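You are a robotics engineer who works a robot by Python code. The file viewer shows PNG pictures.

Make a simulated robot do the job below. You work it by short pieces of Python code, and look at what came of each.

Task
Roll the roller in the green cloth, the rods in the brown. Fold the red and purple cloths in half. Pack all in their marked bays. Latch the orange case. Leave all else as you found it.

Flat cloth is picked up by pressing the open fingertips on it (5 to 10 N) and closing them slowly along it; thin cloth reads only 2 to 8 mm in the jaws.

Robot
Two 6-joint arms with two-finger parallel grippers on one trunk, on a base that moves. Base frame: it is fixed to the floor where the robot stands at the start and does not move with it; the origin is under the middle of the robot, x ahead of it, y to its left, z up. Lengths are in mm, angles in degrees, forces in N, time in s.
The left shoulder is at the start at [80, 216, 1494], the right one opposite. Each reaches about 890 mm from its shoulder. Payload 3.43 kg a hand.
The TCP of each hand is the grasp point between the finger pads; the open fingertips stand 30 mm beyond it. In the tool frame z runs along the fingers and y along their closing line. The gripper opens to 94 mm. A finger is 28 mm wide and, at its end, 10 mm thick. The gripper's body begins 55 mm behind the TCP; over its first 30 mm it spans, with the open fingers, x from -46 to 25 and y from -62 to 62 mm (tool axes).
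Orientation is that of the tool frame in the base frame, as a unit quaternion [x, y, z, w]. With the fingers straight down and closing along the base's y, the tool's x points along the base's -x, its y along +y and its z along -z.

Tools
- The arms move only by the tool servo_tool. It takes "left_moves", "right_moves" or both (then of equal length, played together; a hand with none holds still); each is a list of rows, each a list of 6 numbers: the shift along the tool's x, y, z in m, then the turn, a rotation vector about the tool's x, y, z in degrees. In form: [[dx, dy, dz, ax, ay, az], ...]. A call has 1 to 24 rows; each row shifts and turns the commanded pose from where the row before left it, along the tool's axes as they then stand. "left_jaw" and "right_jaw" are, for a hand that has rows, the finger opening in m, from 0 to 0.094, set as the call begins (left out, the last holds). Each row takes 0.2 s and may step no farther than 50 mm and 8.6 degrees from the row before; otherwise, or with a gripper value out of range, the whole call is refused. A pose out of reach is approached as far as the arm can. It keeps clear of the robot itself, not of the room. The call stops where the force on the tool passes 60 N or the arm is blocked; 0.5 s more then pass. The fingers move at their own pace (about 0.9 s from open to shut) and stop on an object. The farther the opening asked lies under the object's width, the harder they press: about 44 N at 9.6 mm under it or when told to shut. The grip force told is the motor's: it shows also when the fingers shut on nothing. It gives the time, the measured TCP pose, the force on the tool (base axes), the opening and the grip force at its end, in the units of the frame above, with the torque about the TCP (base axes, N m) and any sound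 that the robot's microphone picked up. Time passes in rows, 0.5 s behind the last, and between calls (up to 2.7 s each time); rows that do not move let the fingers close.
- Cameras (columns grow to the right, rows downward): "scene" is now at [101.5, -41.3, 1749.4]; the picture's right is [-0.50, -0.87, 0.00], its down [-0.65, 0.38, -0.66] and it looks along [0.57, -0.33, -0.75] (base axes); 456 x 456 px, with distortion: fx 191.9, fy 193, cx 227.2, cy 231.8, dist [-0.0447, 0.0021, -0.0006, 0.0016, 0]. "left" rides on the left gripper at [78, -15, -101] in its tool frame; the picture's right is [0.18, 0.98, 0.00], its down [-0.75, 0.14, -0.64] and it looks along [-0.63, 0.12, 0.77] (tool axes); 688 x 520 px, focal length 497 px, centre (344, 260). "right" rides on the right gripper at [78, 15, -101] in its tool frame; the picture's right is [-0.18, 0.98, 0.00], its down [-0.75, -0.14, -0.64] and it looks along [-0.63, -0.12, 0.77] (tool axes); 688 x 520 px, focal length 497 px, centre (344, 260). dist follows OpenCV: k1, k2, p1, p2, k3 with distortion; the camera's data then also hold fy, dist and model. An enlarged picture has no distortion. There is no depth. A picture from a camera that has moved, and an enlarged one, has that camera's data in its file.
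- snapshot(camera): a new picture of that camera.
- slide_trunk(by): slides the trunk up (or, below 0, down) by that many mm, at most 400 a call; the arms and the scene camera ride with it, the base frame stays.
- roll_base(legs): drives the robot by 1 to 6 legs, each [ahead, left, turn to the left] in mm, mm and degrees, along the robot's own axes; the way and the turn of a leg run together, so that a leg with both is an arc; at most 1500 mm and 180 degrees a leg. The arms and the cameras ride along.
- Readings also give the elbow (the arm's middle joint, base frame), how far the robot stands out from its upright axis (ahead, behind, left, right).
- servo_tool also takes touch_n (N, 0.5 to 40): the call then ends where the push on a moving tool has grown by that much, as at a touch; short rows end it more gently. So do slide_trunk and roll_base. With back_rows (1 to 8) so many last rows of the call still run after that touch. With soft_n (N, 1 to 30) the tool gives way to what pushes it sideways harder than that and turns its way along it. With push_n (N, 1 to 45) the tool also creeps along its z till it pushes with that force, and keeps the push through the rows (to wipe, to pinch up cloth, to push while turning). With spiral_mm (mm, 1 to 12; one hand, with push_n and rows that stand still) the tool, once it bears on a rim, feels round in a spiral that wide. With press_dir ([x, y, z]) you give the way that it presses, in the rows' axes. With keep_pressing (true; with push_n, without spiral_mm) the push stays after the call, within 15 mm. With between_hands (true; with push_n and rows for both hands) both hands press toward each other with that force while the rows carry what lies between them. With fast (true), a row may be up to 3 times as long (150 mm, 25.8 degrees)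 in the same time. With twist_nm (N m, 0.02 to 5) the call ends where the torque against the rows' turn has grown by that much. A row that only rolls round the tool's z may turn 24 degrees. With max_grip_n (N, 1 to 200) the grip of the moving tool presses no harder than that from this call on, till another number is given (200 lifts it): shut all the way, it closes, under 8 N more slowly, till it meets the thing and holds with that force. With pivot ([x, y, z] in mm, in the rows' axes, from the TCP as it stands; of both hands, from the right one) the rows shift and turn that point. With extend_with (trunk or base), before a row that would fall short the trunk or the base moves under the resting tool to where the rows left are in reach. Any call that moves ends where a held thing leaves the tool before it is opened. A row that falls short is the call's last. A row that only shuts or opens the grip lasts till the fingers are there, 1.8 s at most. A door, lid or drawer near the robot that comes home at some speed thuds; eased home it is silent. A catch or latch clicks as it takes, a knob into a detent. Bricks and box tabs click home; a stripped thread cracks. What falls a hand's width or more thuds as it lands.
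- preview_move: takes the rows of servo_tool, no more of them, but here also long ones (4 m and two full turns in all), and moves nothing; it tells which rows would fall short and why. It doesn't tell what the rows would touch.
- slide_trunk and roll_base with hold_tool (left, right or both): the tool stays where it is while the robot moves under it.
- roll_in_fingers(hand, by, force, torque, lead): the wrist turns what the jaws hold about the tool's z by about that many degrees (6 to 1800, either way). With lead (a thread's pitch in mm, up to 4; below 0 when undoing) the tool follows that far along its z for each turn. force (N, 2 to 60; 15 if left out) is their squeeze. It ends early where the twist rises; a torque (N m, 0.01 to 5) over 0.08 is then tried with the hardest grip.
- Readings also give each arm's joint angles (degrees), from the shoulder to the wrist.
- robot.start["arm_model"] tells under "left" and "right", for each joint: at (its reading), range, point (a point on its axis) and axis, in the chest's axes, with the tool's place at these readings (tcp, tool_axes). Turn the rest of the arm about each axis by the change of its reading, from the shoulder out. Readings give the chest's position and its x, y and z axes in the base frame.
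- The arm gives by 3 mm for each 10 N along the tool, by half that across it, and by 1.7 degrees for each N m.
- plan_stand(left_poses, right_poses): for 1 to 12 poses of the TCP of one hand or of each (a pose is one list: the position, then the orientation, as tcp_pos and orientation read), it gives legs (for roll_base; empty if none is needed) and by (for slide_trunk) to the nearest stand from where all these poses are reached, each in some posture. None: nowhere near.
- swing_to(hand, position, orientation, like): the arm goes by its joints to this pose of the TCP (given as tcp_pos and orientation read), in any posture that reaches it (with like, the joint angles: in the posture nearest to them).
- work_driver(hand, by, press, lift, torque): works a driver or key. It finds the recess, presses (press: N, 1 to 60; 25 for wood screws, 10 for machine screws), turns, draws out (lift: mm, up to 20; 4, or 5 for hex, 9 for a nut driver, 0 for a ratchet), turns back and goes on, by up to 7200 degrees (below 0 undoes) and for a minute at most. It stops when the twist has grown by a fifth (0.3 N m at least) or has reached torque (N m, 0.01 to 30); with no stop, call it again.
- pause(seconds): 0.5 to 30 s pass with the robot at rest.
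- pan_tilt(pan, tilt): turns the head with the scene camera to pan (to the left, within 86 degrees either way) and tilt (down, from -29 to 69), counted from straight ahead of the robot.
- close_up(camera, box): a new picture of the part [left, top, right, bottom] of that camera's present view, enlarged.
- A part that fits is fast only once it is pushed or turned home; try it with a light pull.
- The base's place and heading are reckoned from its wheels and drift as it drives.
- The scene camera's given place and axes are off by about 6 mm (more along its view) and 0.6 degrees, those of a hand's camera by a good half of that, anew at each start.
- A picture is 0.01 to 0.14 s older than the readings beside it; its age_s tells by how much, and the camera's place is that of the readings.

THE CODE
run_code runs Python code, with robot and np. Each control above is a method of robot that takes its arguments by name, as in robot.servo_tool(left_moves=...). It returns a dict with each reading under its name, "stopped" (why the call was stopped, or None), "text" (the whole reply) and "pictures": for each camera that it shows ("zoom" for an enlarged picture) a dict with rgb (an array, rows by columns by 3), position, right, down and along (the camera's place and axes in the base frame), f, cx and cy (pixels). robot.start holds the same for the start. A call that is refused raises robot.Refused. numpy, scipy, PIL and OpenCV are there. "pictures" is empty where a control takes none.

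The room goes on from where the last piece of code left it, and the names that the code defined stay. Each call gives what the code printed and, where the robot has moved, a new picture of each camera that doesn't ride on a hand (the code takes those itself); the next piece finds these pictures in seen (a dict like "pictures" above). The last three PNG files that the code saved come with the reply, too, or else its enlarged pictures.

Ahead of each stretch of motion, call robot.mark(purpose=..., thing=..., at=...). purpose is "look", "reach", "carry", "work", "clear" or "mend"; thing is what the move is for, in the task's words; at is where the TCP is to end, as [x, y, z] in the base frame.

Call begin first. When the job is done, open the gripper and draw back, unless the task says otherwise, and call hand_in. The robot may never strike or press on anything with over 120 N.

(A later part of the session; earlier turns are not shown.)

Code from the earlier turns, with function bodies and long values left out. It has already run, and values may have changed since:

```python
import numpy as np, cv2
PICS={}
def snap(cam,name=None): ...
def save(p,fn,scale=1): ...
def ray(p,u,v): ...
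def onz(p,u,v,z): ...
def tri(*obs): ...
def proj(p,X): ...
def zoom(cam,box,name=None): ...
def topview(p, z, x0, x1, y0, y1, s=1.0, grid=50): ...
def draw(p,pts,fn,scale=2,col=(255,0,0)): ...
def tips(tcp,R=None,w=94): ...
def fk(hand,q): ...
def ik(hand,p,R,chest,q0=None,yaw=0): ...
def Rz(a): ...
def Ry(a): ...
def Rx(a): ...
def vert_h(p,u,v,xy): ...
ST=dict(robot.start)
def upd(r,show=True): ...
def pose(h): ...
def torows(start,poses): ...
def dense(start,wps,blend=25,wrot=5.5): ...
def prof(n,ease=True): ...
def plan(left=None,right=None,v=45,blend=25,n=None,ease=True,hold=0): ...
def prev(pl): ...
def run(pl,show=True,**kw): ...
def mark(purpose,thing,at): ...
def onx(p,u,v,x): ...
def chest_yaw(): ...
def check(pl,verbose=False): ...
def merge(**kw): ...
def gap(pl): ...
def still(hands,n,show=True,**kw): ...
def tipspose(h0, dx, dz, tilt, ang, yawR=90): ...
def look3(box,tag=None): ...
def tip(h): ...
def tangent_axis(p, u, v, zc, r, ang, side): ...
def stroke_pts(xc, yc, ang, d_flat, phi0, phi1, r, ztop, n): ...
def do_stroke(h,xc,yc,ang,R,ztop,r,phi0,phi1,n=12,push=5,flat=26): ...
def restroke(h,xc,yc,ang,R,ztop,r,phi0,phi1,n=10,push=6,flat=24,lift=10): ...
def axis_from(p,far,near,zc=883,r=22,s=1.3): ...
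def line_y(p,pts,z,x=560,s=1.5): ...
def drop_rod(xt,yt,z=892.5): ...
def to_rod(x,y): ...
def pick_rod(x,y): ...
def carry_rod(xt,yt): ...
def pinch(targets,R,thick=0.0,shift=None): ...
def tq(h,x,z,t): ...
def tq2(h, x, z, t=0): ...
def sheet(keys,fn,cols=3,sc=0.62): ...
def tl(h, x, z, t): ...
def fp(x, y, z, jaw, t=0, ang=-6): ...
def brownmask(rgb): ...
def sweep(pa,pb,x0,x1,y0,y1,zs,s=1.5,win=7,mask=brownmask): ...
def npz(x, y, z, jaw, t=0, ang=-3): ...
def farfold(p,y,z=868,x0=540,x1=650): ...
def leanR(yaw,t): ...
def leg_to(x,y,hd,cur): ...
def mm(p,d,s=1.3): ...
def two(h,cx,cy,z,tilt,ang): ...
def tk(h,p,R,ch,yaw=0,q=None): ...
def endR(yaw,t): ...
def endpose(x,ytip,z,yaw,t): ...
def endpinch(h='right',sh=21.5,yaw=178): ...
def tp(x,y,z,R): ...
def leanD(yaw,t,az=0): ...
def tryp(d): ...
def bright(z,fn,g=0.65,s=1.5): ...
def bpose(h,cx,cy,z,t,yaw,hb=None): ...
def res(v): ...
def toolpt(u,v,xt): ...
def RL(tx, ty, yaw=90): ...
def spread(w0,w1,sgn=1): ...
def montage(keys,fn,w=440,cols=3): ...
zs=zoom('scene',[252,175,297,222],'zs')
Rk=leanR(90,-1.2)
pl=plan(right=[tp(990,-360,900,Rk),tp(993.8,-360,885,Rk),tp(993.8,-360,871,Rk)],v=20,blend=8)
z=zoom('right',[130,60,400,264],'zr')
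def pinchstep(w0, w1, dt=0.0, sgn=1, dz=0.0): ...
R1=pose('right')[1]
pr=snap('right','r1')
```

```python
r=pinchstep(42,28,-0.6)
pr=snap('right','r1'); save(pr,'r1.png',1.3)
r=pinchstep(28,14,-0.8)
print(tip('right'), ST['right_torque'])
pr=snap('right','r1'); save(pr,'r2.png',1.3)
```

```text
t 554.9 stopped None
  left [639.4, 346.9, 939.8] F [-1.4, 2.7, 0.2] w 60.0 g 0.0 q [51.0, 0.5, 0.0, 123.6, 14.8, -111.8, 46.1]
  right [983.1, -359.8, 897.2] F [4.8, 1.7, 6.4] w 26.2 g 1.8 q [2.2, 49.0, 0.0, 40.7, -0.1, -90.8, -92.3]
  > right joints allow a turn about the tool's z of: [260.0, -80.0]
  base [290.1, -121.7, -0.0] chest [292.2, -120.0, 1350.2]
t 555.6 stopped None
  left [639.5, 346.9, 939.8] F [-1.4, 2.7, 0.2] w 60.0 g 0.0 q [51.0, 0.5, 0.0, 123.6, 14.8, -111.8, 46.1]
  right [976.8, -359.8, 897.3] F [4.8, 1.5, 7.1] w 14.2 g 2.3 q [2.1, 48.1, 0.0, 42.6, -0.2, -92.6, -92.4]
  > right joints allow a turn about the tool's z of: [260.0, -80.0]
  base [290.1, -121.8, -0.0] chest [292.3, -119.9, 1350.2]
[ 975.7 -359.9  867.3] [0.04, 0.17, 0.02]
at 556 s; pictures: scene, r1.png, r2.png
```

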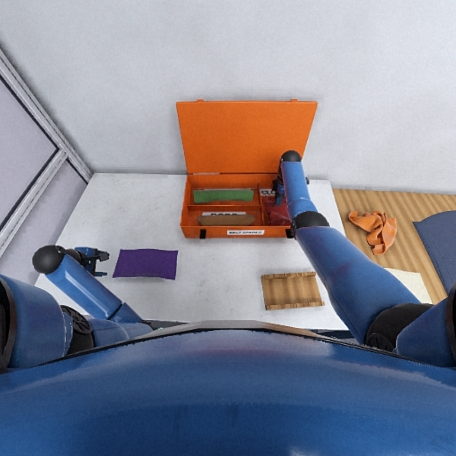

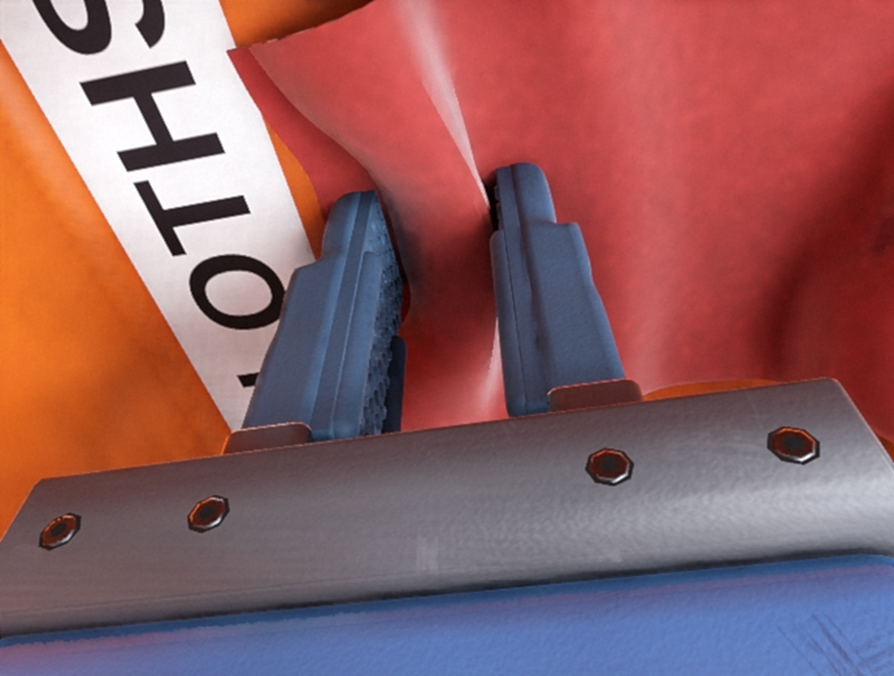

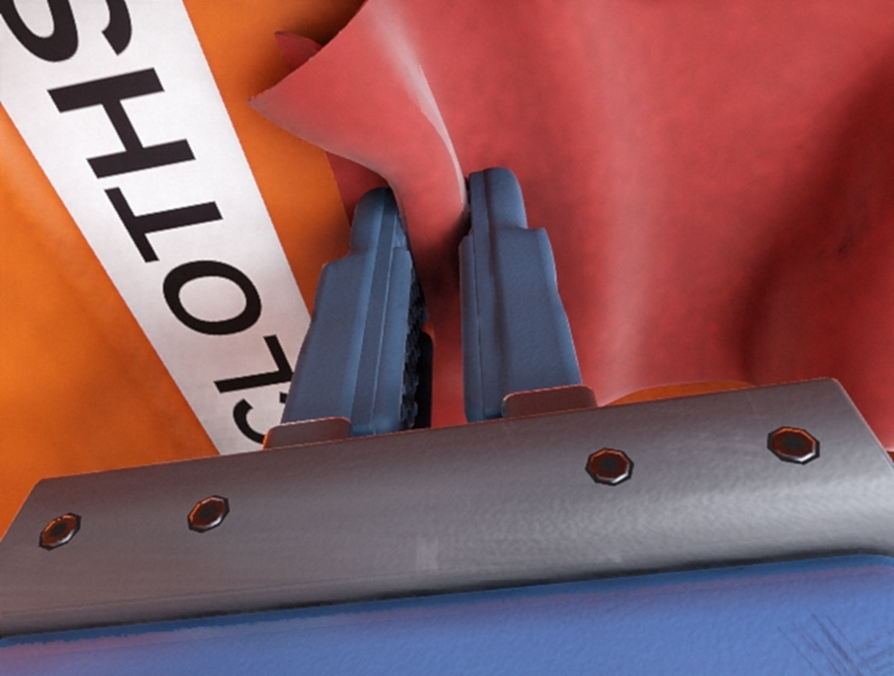

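```python
r=upd(robot.servo_tool(right_moves=[[0,0.003,0,0,0,0],[0,0,0,0,0,0]],right_jaw=0.0))
pr=snap('right','r1'); save(pr,'r1.png',1.3)
```

```text
t 556.2 stopped None
  left [639.5, 346.8, 939.8] F [-1.4, 2.7, 0.3] w 60.0 g 0.0 q [51.0, 0.5, 0.0, 123.6, 14.8, -111.8, 46.1]
  right [973.1, -359.9, 897.4] F [5.3, 1.6, 6.5] w 10.7 g 26.3 q [2.1, 46.8, 0.0, 44.9, -0.3, -93.7, -92.5]
  > right joints allow a turn about the tool's z of: [260.0, -80.0]
  base [290.1, -121.8, -0.1] chest [292.3, -120.1, 1350.2]
at 556 s; pictures: scene, r1.png
```

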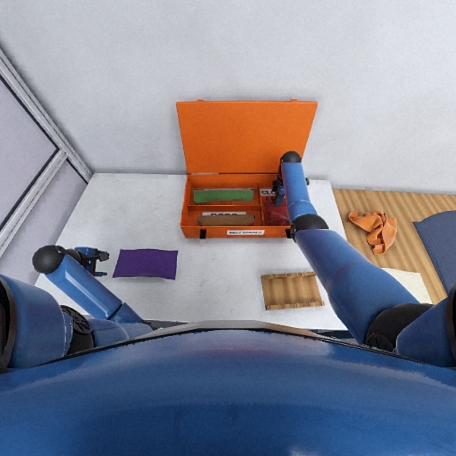

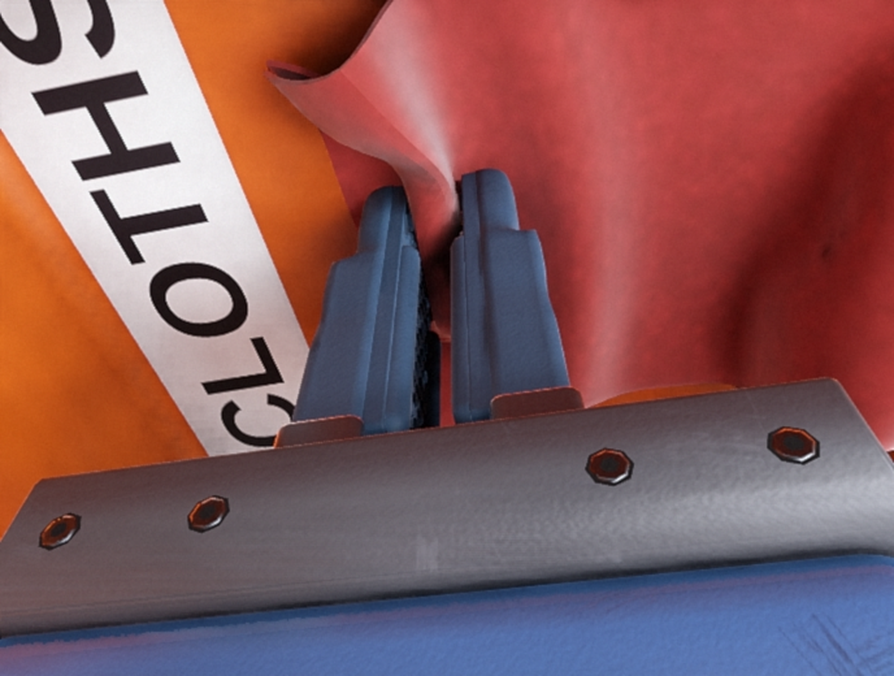

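```python
t0=tip('right')
mark('mend','red cloth',list(tp(885,-360,1075,leanR(90,10))[0]))
pl=plan(right=[tp(t0[0]-6,t0[1],t0[2]+38,leanR(90,0))],v=15)
r=run(pl)
pr=snap('right','r1'); save(pr,'r1.png',1.3)
zs=zoom('scene',[252,180,302,232],'zs'); bright(zs,'zs.png',0.8,2.0)
```

```text
t 557.5 stopped None
  left [639.7, 346.5, 940.0] F [-1.2, 2.9, 0.1] w 60.0 g 0.0 q [51.0, 0.5, 0.0, 123.6, 14.8, -111.9, 46.1]
  right [964.8, -360.6, 932.0] F [-0.2, 2.2, 0.1] w 5.6 g 33.0 q [2.4, 43.6, 0.0, 57.4, 0.2, -101.7, -92.3]
  > right joints allow a turn about the tool's z of: [260.0, -80.0]
  base [290.1, -121.8, -0.0] chest [292.6, -120.5, 1350.2]
at 558 s; pictures: scene, r1.png, zs.png
```

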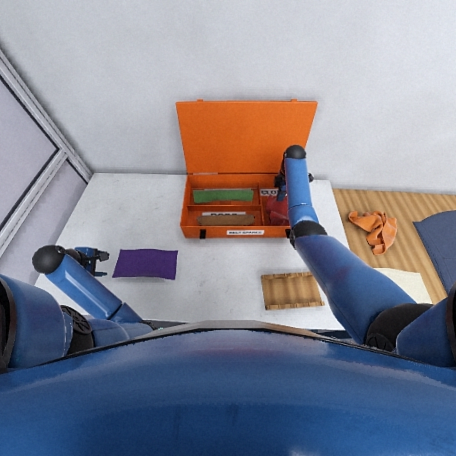

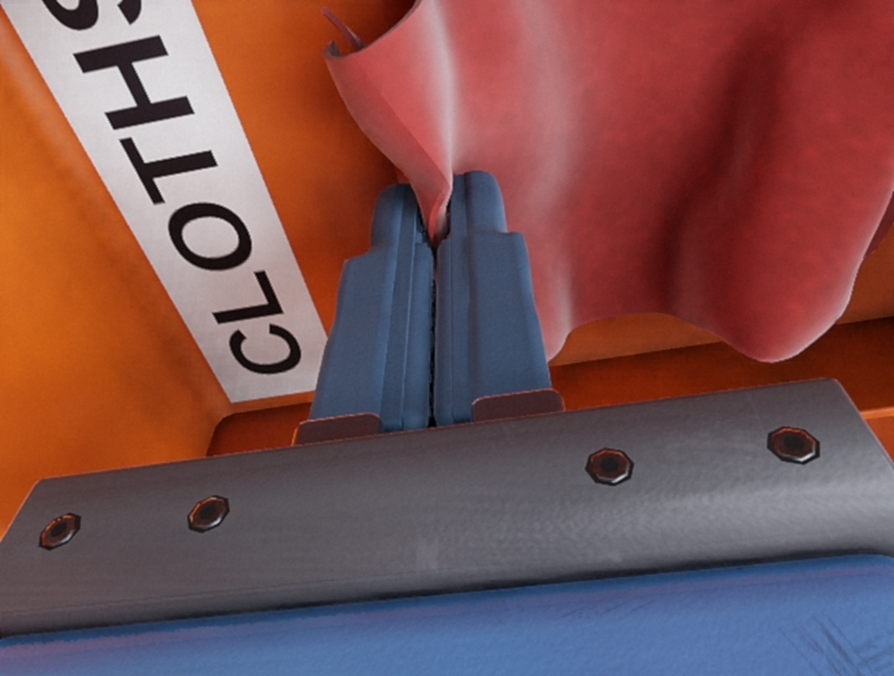

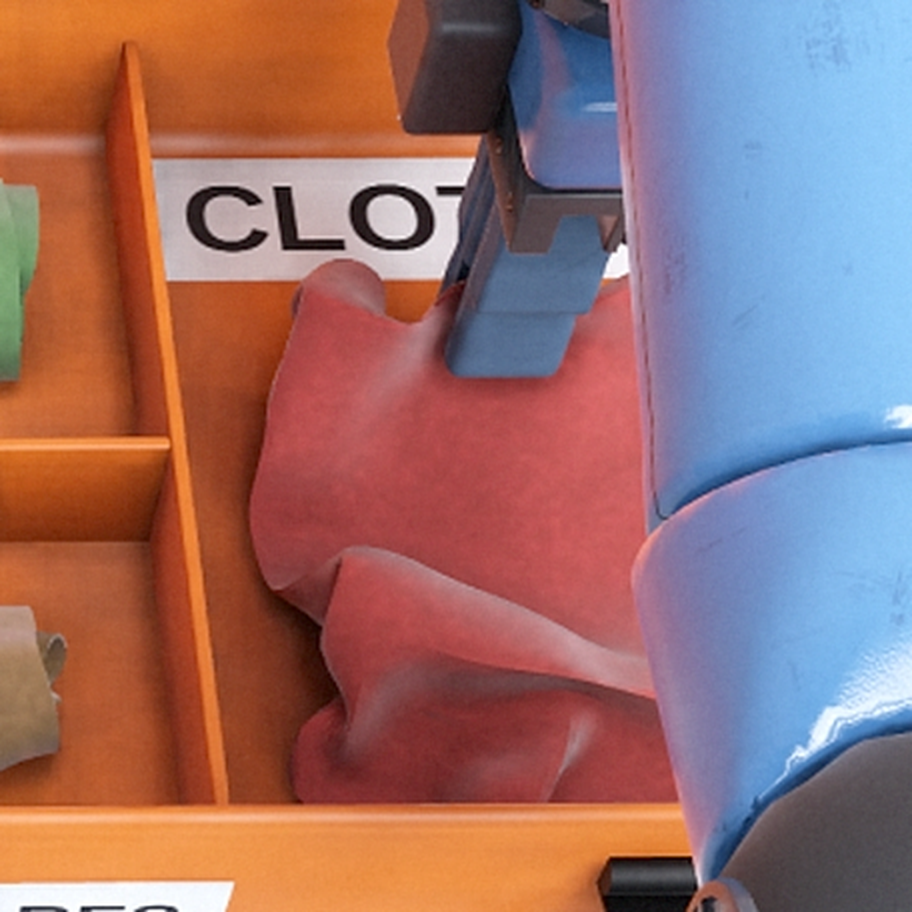

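```python
r=upd(robot.slide_trunk(by=100),False)
pl=plan(right=[tp(900,-360,1078,leanR(90,16))],v=25)
prev(pl)
r=run(pl)
pr=snap('right','r1'); save(pr,'r1.png',1.3)
zs=zoom('scene',[248,175,308,240],'zs'); bright(zs,'zs.png',0.8,2.0)
```

```text
every row is in reach
t 561.2 stopped None
  left [639.7, 346.6, 1039.6] F [-0.7, -0.8, -1.8] w 60.0 g 0.0 q [51.0, 0.5, 0.0, 123.6, 14.8, -111.9, 46.2]
  right [891.2, -359.5, 1107.9] F [0.5, 0.8, 1.1] w 5.5 g 32.7 q [2.7, 25.6, 0.0, 102.4, 0.6, -112.0, -92.6]
  > right joints allow a turn about the tool's z of: [260.0, -80.0]
  base [290.1, -121.8, -0.0] chest [292.6, -120.4, 1449.7]
at 563 s; pictures: scene, r1.png, zs.png
```

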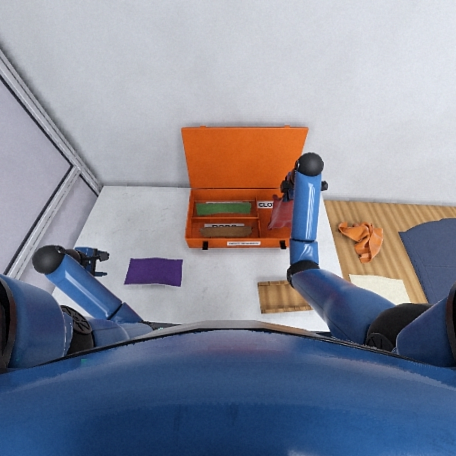

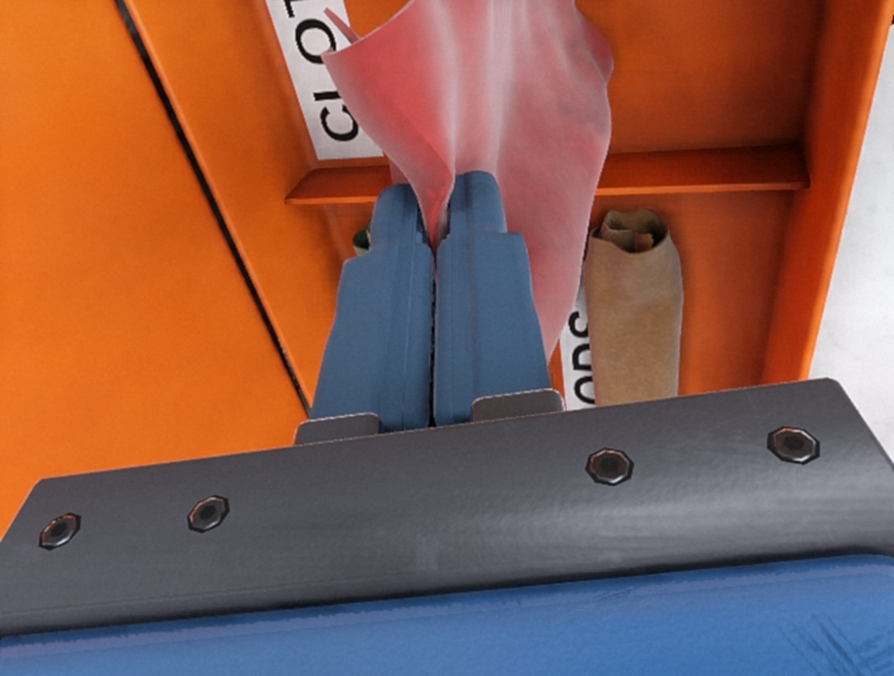

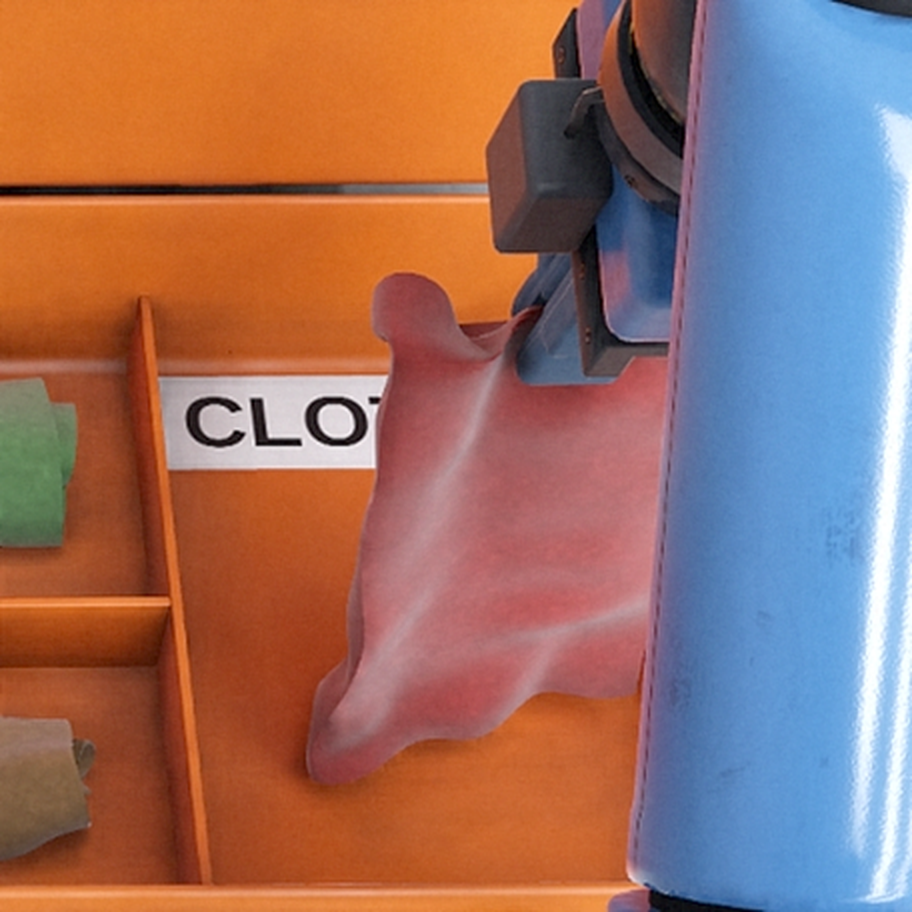

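```python
mark('mend','red cloth',list(tp(965,-352,1100,leanR(-90,20))[0]))
W=[tp(910,-352,1105,leanR(45,19)),tp(925,-346,1115,leanR(0,21)),tp(945,-348,1112,leanR(-45,21)),tp(965,-354,1100,leanR(-90,20))]
pl=plan(right=W,v=45,blend=10)
print(check(pl)); prev(pl)
```

```text
right 6 [ 906. -344. 1135.] [  -5.   31.    0.   97.  -18. -115.  -43.] 4.7
right 7 [ 910. -342. 1137.] [  -6.   33.    0.   94.  -21. -115.  -35.] 8.6
right 8 [ 914. -340. 1138.] [  -7.   34.    0.   91.  -22. -115.  -27.] 13.0
right 9 [ 918. -338. 1140.] [  -7.   36.    0.   87.  -24. -115.  -19.] 17.7
right 10 [ 922. -337. 1142.] [  -8.   38.    0.   84.  -25. -115.  -11.] 22.7
right 11 [ 926. -335. 1143.] [  -8.   40.    0.   79.  -26. -115.   -3.] 27.6
right 12 [ 931. -336. 1142.] [  -8.   43.    0.   73.  -25. -115.    5.] 30.9
right 13 [ 936. -337. 1142.] [  -7.   47.    0.   66.  -24. -115.   14.] 33.0
right 14 [ 941. -338. 1141.] [  -6.   52.    0.   55.  -22. -115.   23.] 33.0
right 15 [ 945. -339. 1141.] [  -6.   58.    0.   43.  -19. -115.   33.] 29.5
right 16 [ 950. -340. 1140.] [  -5.   62.    0.   36.  -16. -115.   41.] 23.7
right 17 [ 955. -342. 1139.] [  -4.   64.    0.   33.  -14. -115.   49.] 17.5
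right 18 [ 959. -344. 1137.] [  -3.   65.    0.   31.  -11. -115.   57.] 11.7
right 19 [ 963. -346. 1135.] [  -2.   65.    0.   30.   -9. -115.   64.] 6.2
right rows 24 ik worst 33.0 elbow min z 1140 end q [   1.   73.    0.   12.   -1. -106.   88.]
None
right hand would fall short: row 7, 8, 9, 10, 11, 12, 13, 14, 15, 16, 17, 18, 20 (row 7: joint 5 at its end (1 is at the shoulder); short by 3.0 mm and 4.0 degrees; no clear posture reaches the last pose from here; it does with the tool turned by [0.0, -15.0, 0.0] degrees about the base axes; with extend_with the robot looks for a place from which the rows are in reach)
at 563 s; pictures: scene
```

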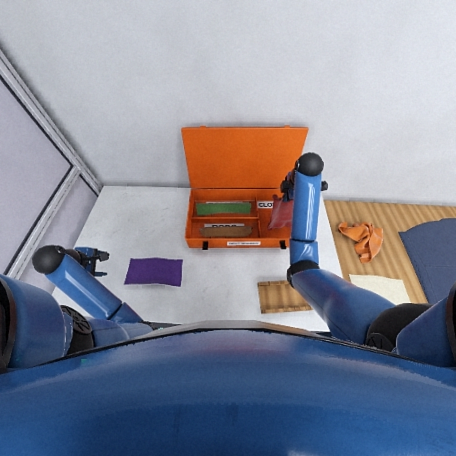

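```python
for y in (90,0,-90): print(y, leanD(y,20,0)[:,2].round(2).tolist(), leanR(y,20)[:,2].round(2).tolist())
W=[tp(912,-352,1100,leanD(45,19)),tp(928,-346,1110,leanD(0,21)),tp(947,-348,1108,leanD(-45,21)),tp(965,-354,1098,leanD(-90,20))]
pl=plan(right=W,v=45,blend=10)
print(check(pl)); prev(pl)
```

```text
90 [0.34, 0.0, -0.94] [0.34, 0.0, -0.94]
0 [0.34, 0.0, -0.94] [0.0, -0.34, -0.94]
-90 [0.34, 0.0, -0.94] [-0.34, -0.0, -0.94]
right rows 24 ik worst 0.0 elbow min z 1140 end q [   2.   33.    0.   91.    1. -105.   88.]
None
every row is in reach
at 563 s; pictures: scene
```

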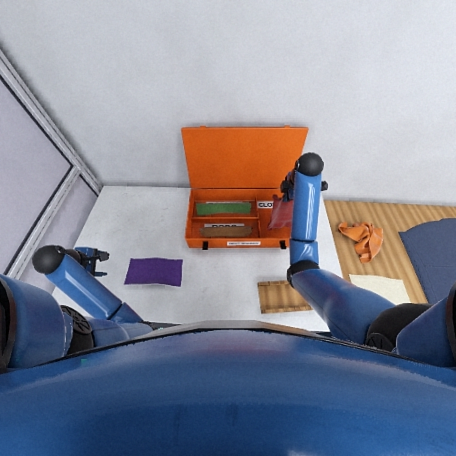

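```python
r=run(pl)
pr=snap('right','r1'); save(pr,'r1.png',1.3)
zs=zoom('scene',[250,165,310,225],'zs'); bright(zs,'zs.png',0.8,2.0)
```

```text
t 568.8 stopped None
  left [639.5, 346.7, 1039.6] F [-0.7, -0.8, -1.7] w 60.0 g 0.0 q [51.0, 0.5, 0.0, 123.6, 14.8, -111.9, 46.2]
  right [954.7, -354.1, 1125.8] F [-0.9, 1.4, 1.7] w 2.9 g 44.0 q [1.9, 33.5, 0.0, 91.3, 0.4, -104.8, 88.2]
  > right joints allow a turn about the tool's z of: [80.0, -260.0]
  base [290.1, -121.8, -0.0] chest [292.4, -120.2, 1449.7]
at 569 s; pictures: scene, r1.png, zs.png
```

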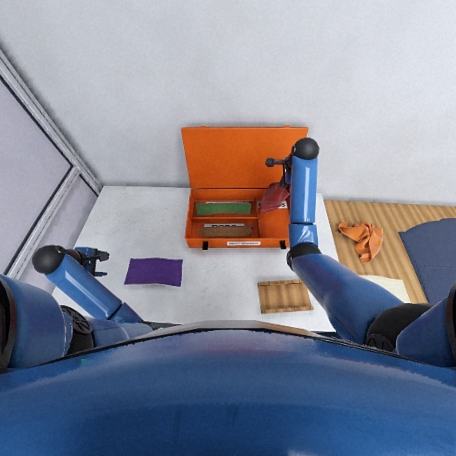

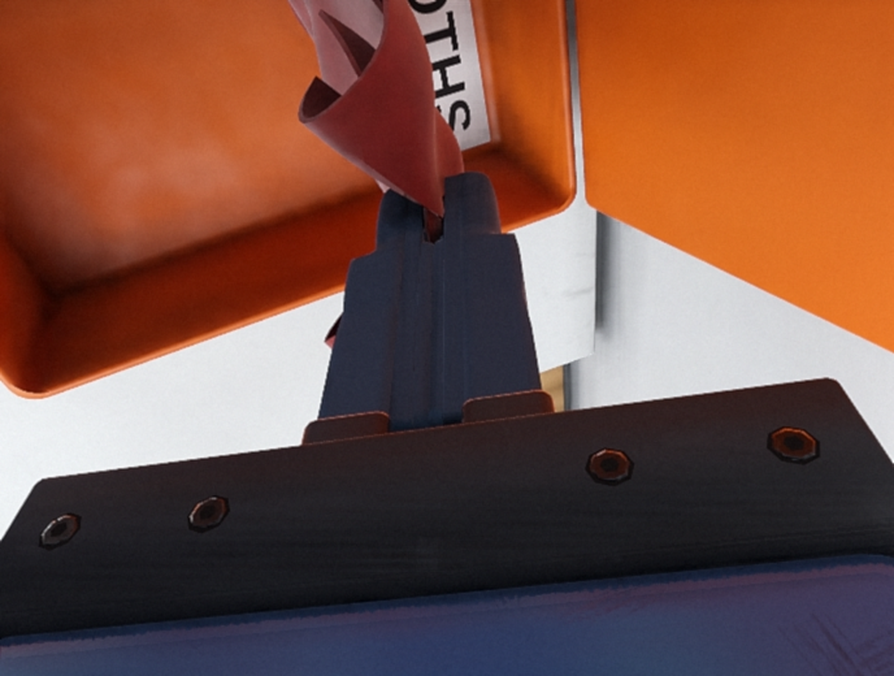

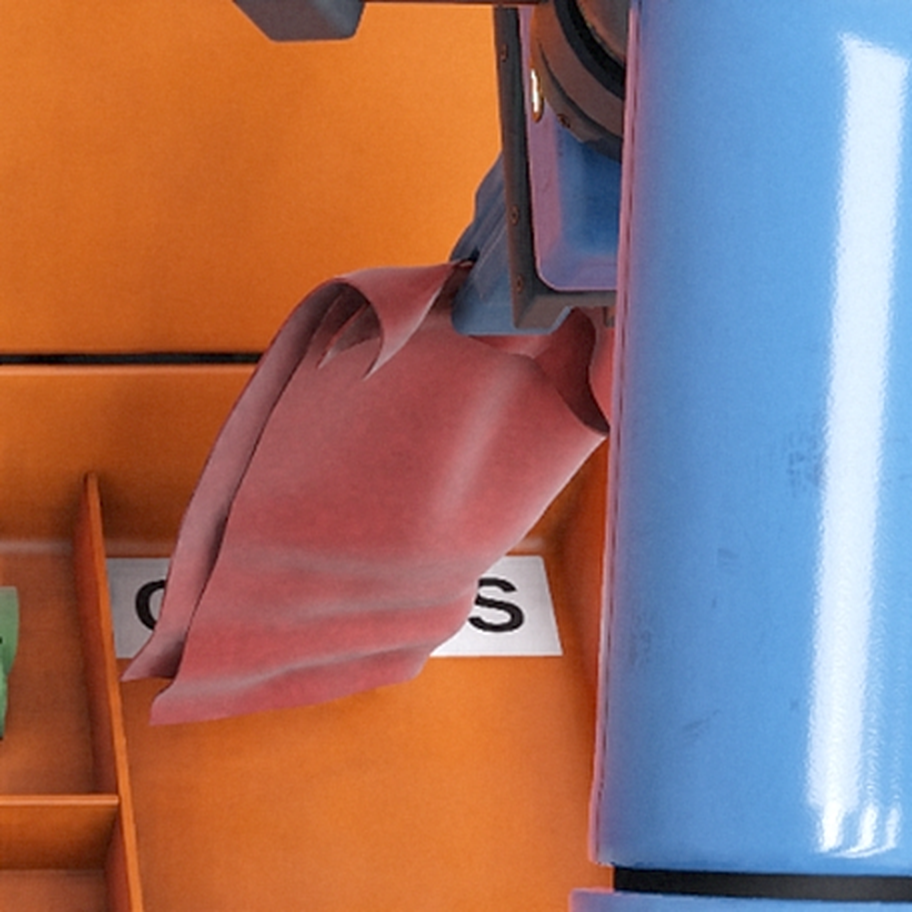

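```python
zs=zoom('scene',[268,178,294,198],'zs1'); bright(zs,'zs1.png',0.6,2.0)
z=zoom('right',[210,0,430,200],'zr'); bright(z,'zr.png',0.5,1.3)
p=PICS['zs']
for nm,(u,v) in {'bot corner':(152,722),'top corner':(124,680),'crease low':(415,678),'crease up':(606,432)}.items():
    o,dv=p['position'],ray(p,u/2,v/2)
    dv=dv[1] if isinstance(dv,tuple) else dv
    o=np.array(o); dv=np.array(dv)
    print(nm,[ (o+dv*(z-o[2])/dv[2]).round(0).tolist() for z in (905,925,945,1060)])
```

```text
bot corner [[956.0, -286.0, 905.0], [942.0, -282.0, 925.0], [927.0, -278.0, 945.0], [845.0, -254.0, 1060.0]]
top corner [[974.0, -278.0, 905.0], [959.0, -274.0, 925.0], [944.0, -270.0, 945.0], [859.0, -247.0, 1060.0]]
crease low [[974.0, -377.0, 905.0], [959.0, -370.0, 925.0], [945.0, -364.0, 945.0], [859.0, -326.0, 1060.0]]
crease up [[1083.0, -459.0, 905.0], [1065.0, -451.0, 925.0], [1048.0, -442.0, 945.0], [947.0, -393.0, 1060.0]]
at 569 s; pictures: zs1.png, zr.png
```

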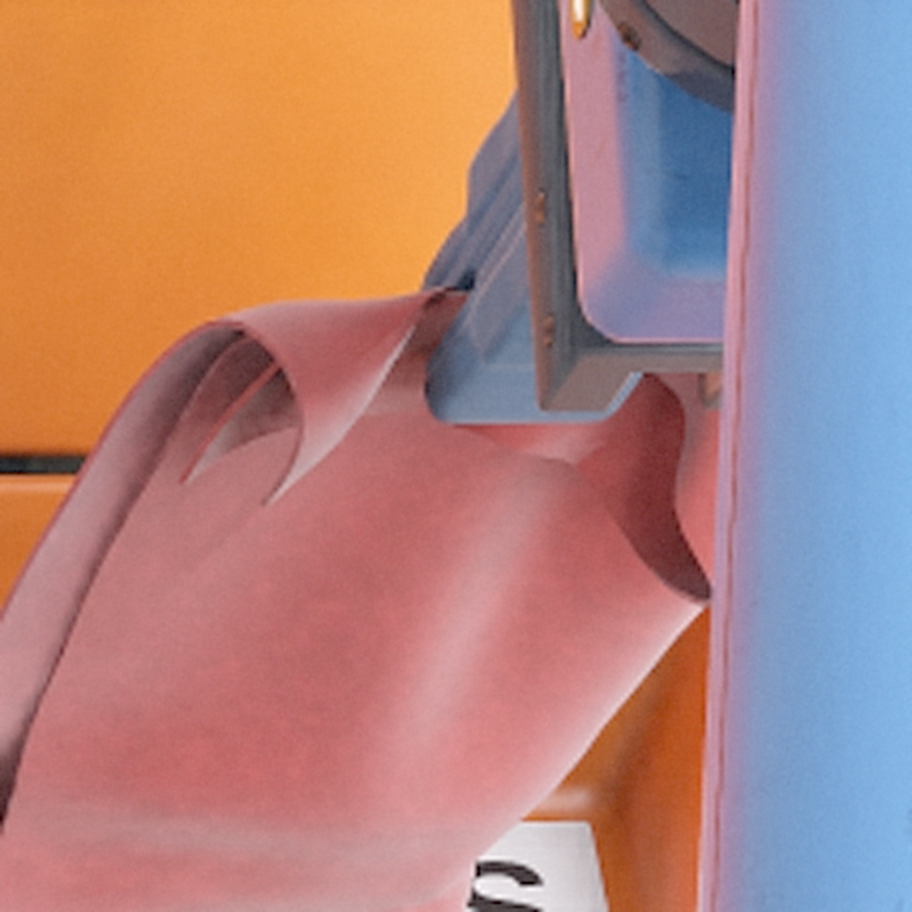

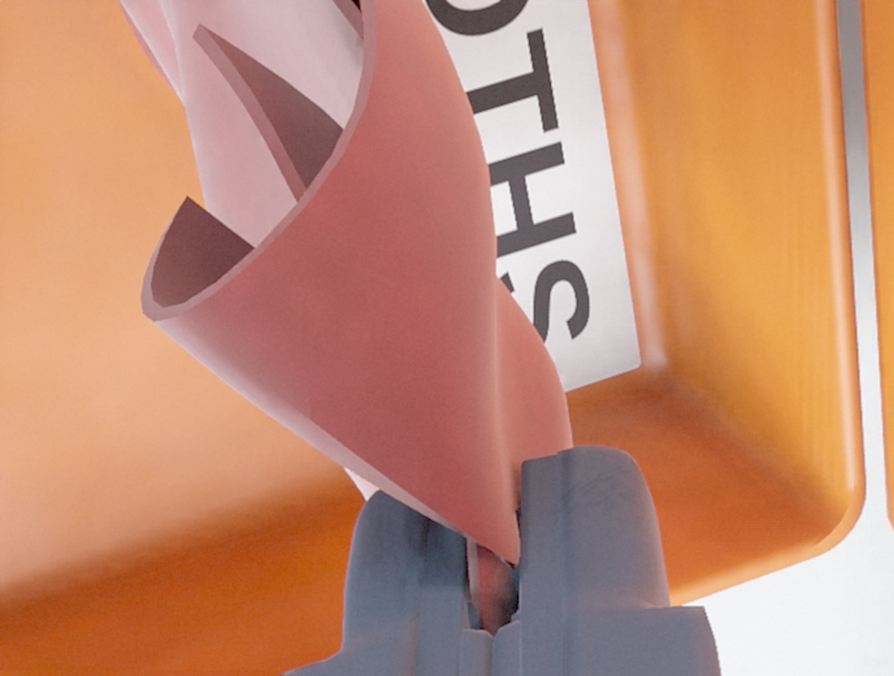

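```python
mark('mend','red cloth',list(tp(842,-362,902,leanD(-90,5))[0]))
W=[tp(1005,-370,1112,leanD(-90,23)),tp(1040,-378,1110,leanD(-90,24)),tp(1038,-378,1088,leanD(-90,24)),tp(995,-375,1068,leanD(-90,21)),tp(942,-371,1030,leanD(-90,16))]
pl=plan(right=W,v=24,blend=12)
print(check(pl)); prev(pl)
r=run(pl)
pr=snap('right','r1'); save(pr,'r1.png',1.3)
zs=zoom('scene',[248,180,303,235],'zs'); bright(zs,'zs.png',0.8,2.0)
```

```text
right rows 11 ik worst 0.0 elbow min z 1149 end q [   4.   28.    0.   88.    1. -100.   86.]
None
every row is in reach
t 571.9 stopped None
  left [639.7, 346.6, 1039.6] F [-0.9, -0.9, -2.1] w 60.0 g 0.1 q [51.0, 0.5, 0.0, 123.6, 14.8, -111.9, 46.2]
  right [934.2, -371.2, 1059.0] F [0.8, 0.1, 3.1] w 2.9 g 44.1 q [4.0, 28.6, 0.0, 87.7, 1.4, -100.4, 86.6]
  > right joints allow a turn about the tool's z of: [80.0, -250.0]
  base [290.1, -121.8, -0.0] chest [292.6, -120.4, 1449.7]
at 572 s; pictures: scene, r1.png, zs.png
```

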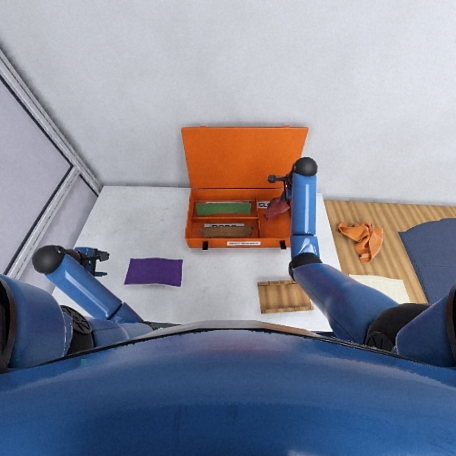

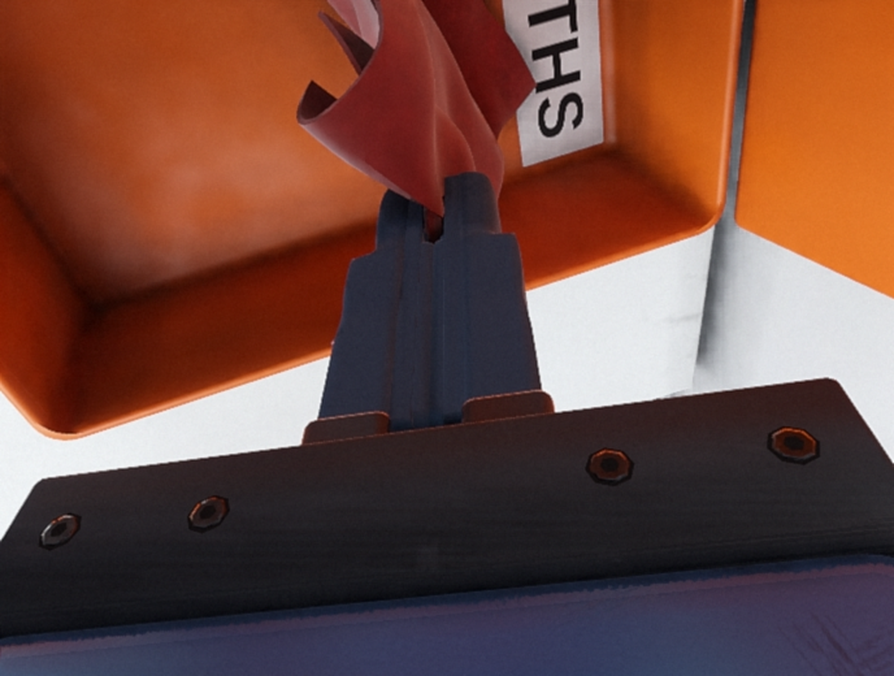

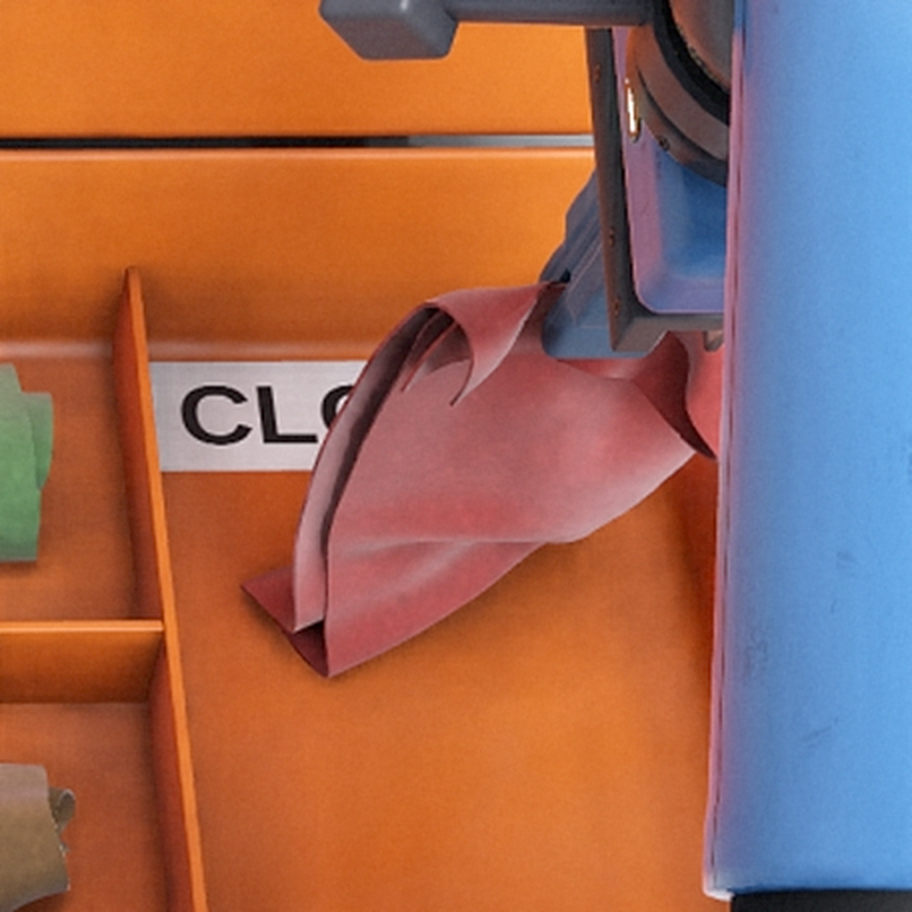

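```python
print(mm(PICS['zs'],{'left corner':(243,586,866),'bot bend':(330,677,868),'top bend':(296,630,880),'belly':(560,543,880)},s=2))
print(mm(PICS['r1'],{'crease corner':(535,88,868),'a':(505,20,866),'b':(500,130,875)},s=1.3))
```

```text
{'left corner': [966.4, -306.8, 866.0], 'bot bend': [930.5, -330.3, 868.0], 'top bend': [940.1, -318.5, 880.0], 'belly': [973.0, -405.1, 880.0]}
{'crease corner': [1025.8, -405.3, 868.0], 'a': [1015.9, -373.0, 866.0], 'b': [1003.9, -417.1, 875.0]}
at 572 s; pictures: none, as the robot has not moved
```

```python
W=[tp(985,-376,1085,leanD(-94,21)),tp(1030,-380,1112,leanD(-98,24)),tp(1056,-382,1108,leanD(-100,26)),tp(1056,-382,1080,leanD(-100,26)),tp(1040,-381,1056,leanD(-98,25))]
pl=plan(right=W,v=22,blend=12)
print(check(pl)); prev(pl)
r=run(pl)
pr=snap('right','r1'); save(pr,'r1.png',1.3)
zs=zoom('scene',[248,170,303,225],'zs'); bright(zs,'zs.png',0.8,2.0)
```

```text
right rows 11 ik worst 0.0 elbow min z 1153 end q [  4.  40.   0.  71.   2. -85.  94.]
None
every row is in reach
t 574.6 stopped None
  left [639.6, 346.6, 1039.6] F [-0.8, -1.0, -2.1] w 60.0 g 0.2 q [51.0, 0.5, 0.0, 123.6, 14.8, -111.9, 46.2]
  right [1027.2, -380.9, 1083.0] F [-1.3, 1.5, 1.6] w 2.9 g 43.6 q [4.5, 39.4, 0.0, 70.9, 2.1, -85.1, 93.7]
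  > right joints allow a turn about the tool's z of: [70.0, -260.0]
  base [290.1, -121.8, -0.0] chest [292.6, -120.4, 1449.7]
at 576 s; pictures: scene, r1.png, zs.png
```

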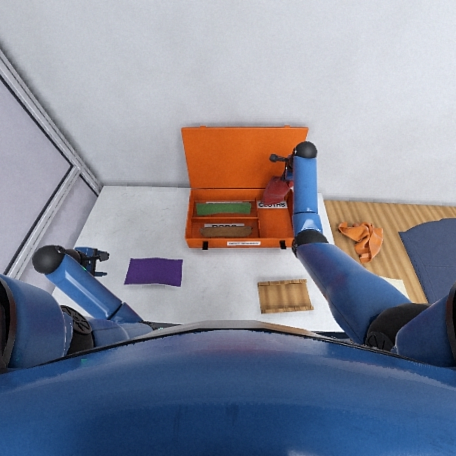

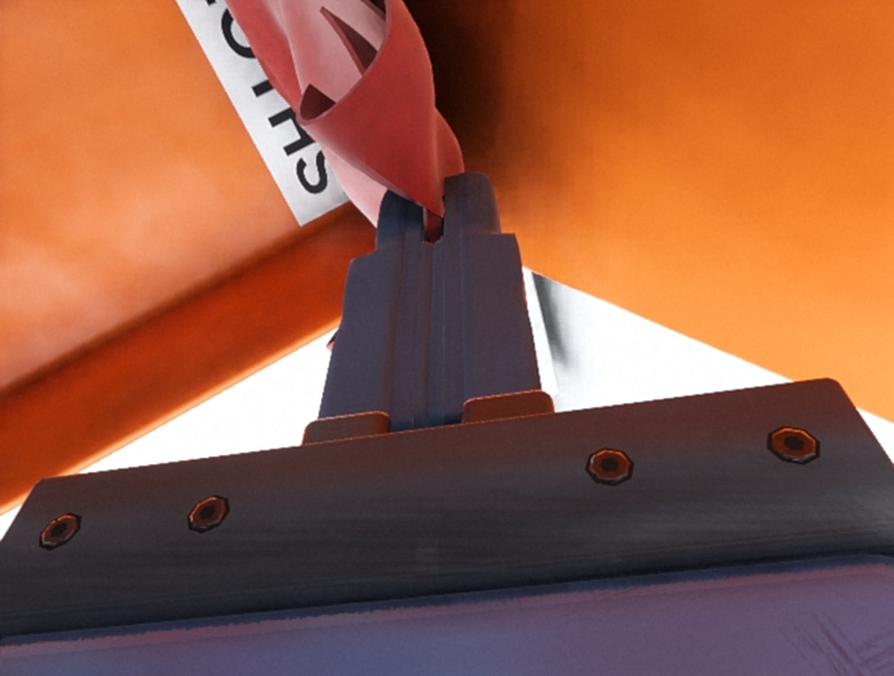

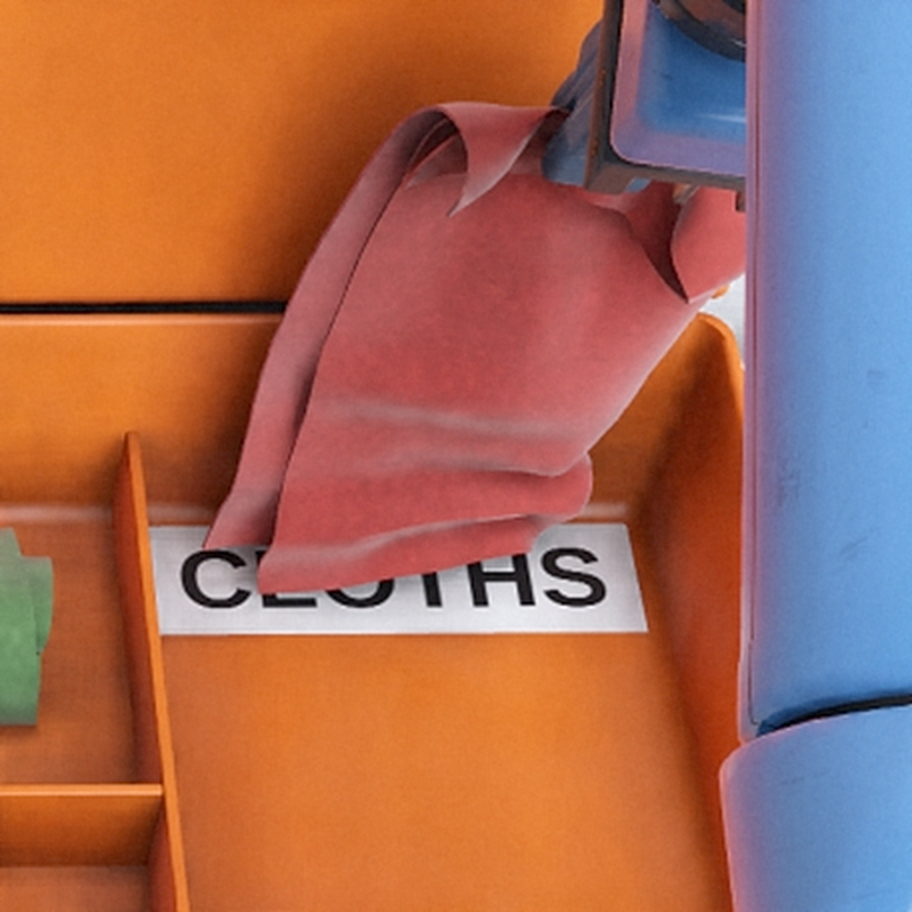

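```python
print(mm(PICS['zs'],{'top corner':(204,548,866),'bot corner':(260,592,866),'crease corner':(527,548,866),'bot hem mid':(400,580,866)},s=2))
zs=zoom('scene',[258,190,288,212],'zs1'); bright(zs,'zs1.png',0.8,2.0)
z=zoom('right',[130,0,350,166],'zr'); bright(z,'zr.png',0.7,1.3)
```

```text
{'top corner': [1048.0, -301.6, 866.0], 'bot corner': [1029.7, -318.4, 866.0], 'crease corner': [1047.9, -408.7, 866.0], 'bot hem mid': [1034.6, -365.0, 866.0]}
at 576 s; pictures: zs1.png, zr.png
```

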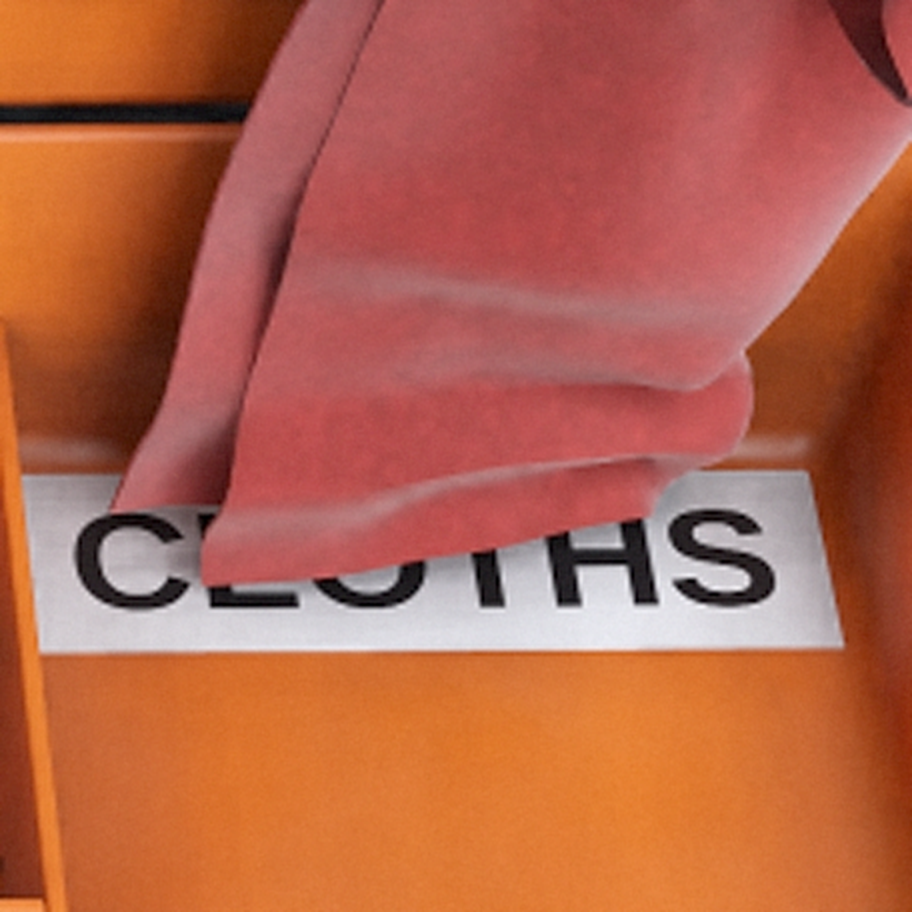

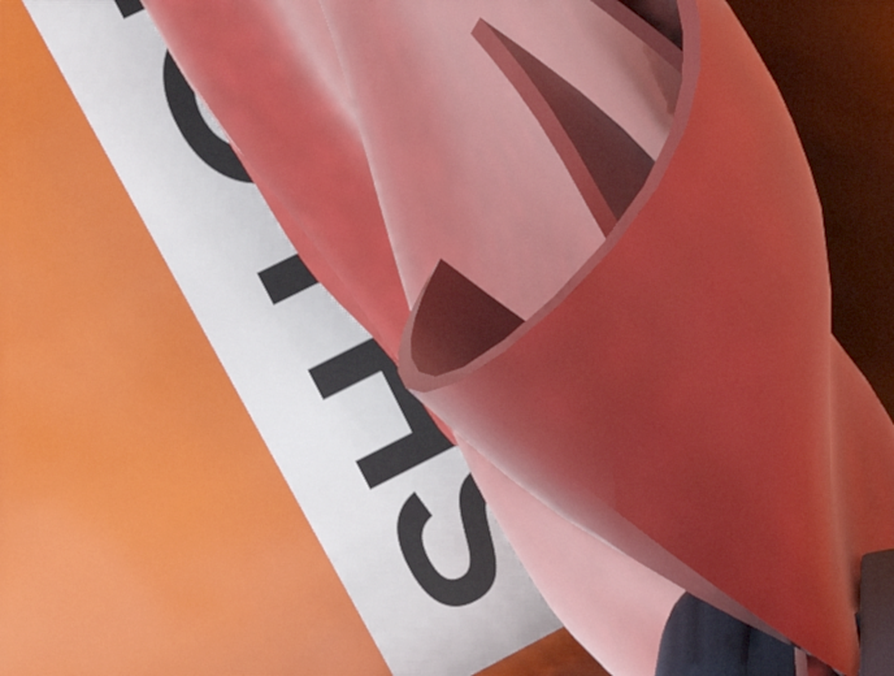

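```python
mark('mend','red cloth',list(tp(812,-378,1056,leanD(-90,24))[0]))
W=[tp(1020,-379,1108,leanD(-95,24)),tp(900,-378,1112,leanD(-92,24)),tp(806,-378,1108,leanD(-90,29))]
pl=plan(right=W,v=32,blend=20)
print(check(pl)); prev(pl)
r=run(pl)
pr=snap('right','r1'); save(pr,'r1.png',1.3)
zs=zoom('scene',[252,190,312,250],'zs'); bright(zs,'zs.png',0.8,2.0)
```

```text
right rows 10 ik worst 0.0 elbow min z 1096 end q [   7.    8.    0.  131.    4. -111.   85.]
None
every row is in reach
t 578.3 stopped None
  left [639.5, 346.5, 1039.7] F [-0.8, -0.9, -2.1] w 60.0 g 0.1 q [51.0, 0.5, 0.0, 123.6, 14.8, -111.9, 46.2]
  right [791.6, -378.4, 1135.3] F [-0.6, -0.1, 2.5] w 2.9 g 43.9 q [7.5, 8.6, 0.0, 131.2, 3.9, -111.3, 84.8]
  > right joints allow a turn about the tool's z of: [80.0, -250.0]
  base [290.1, -121.8, -0.0] chest [292.4, -120.5, 1449.7]
at 580 s; pictures: scene, r1.png, zs.png
```

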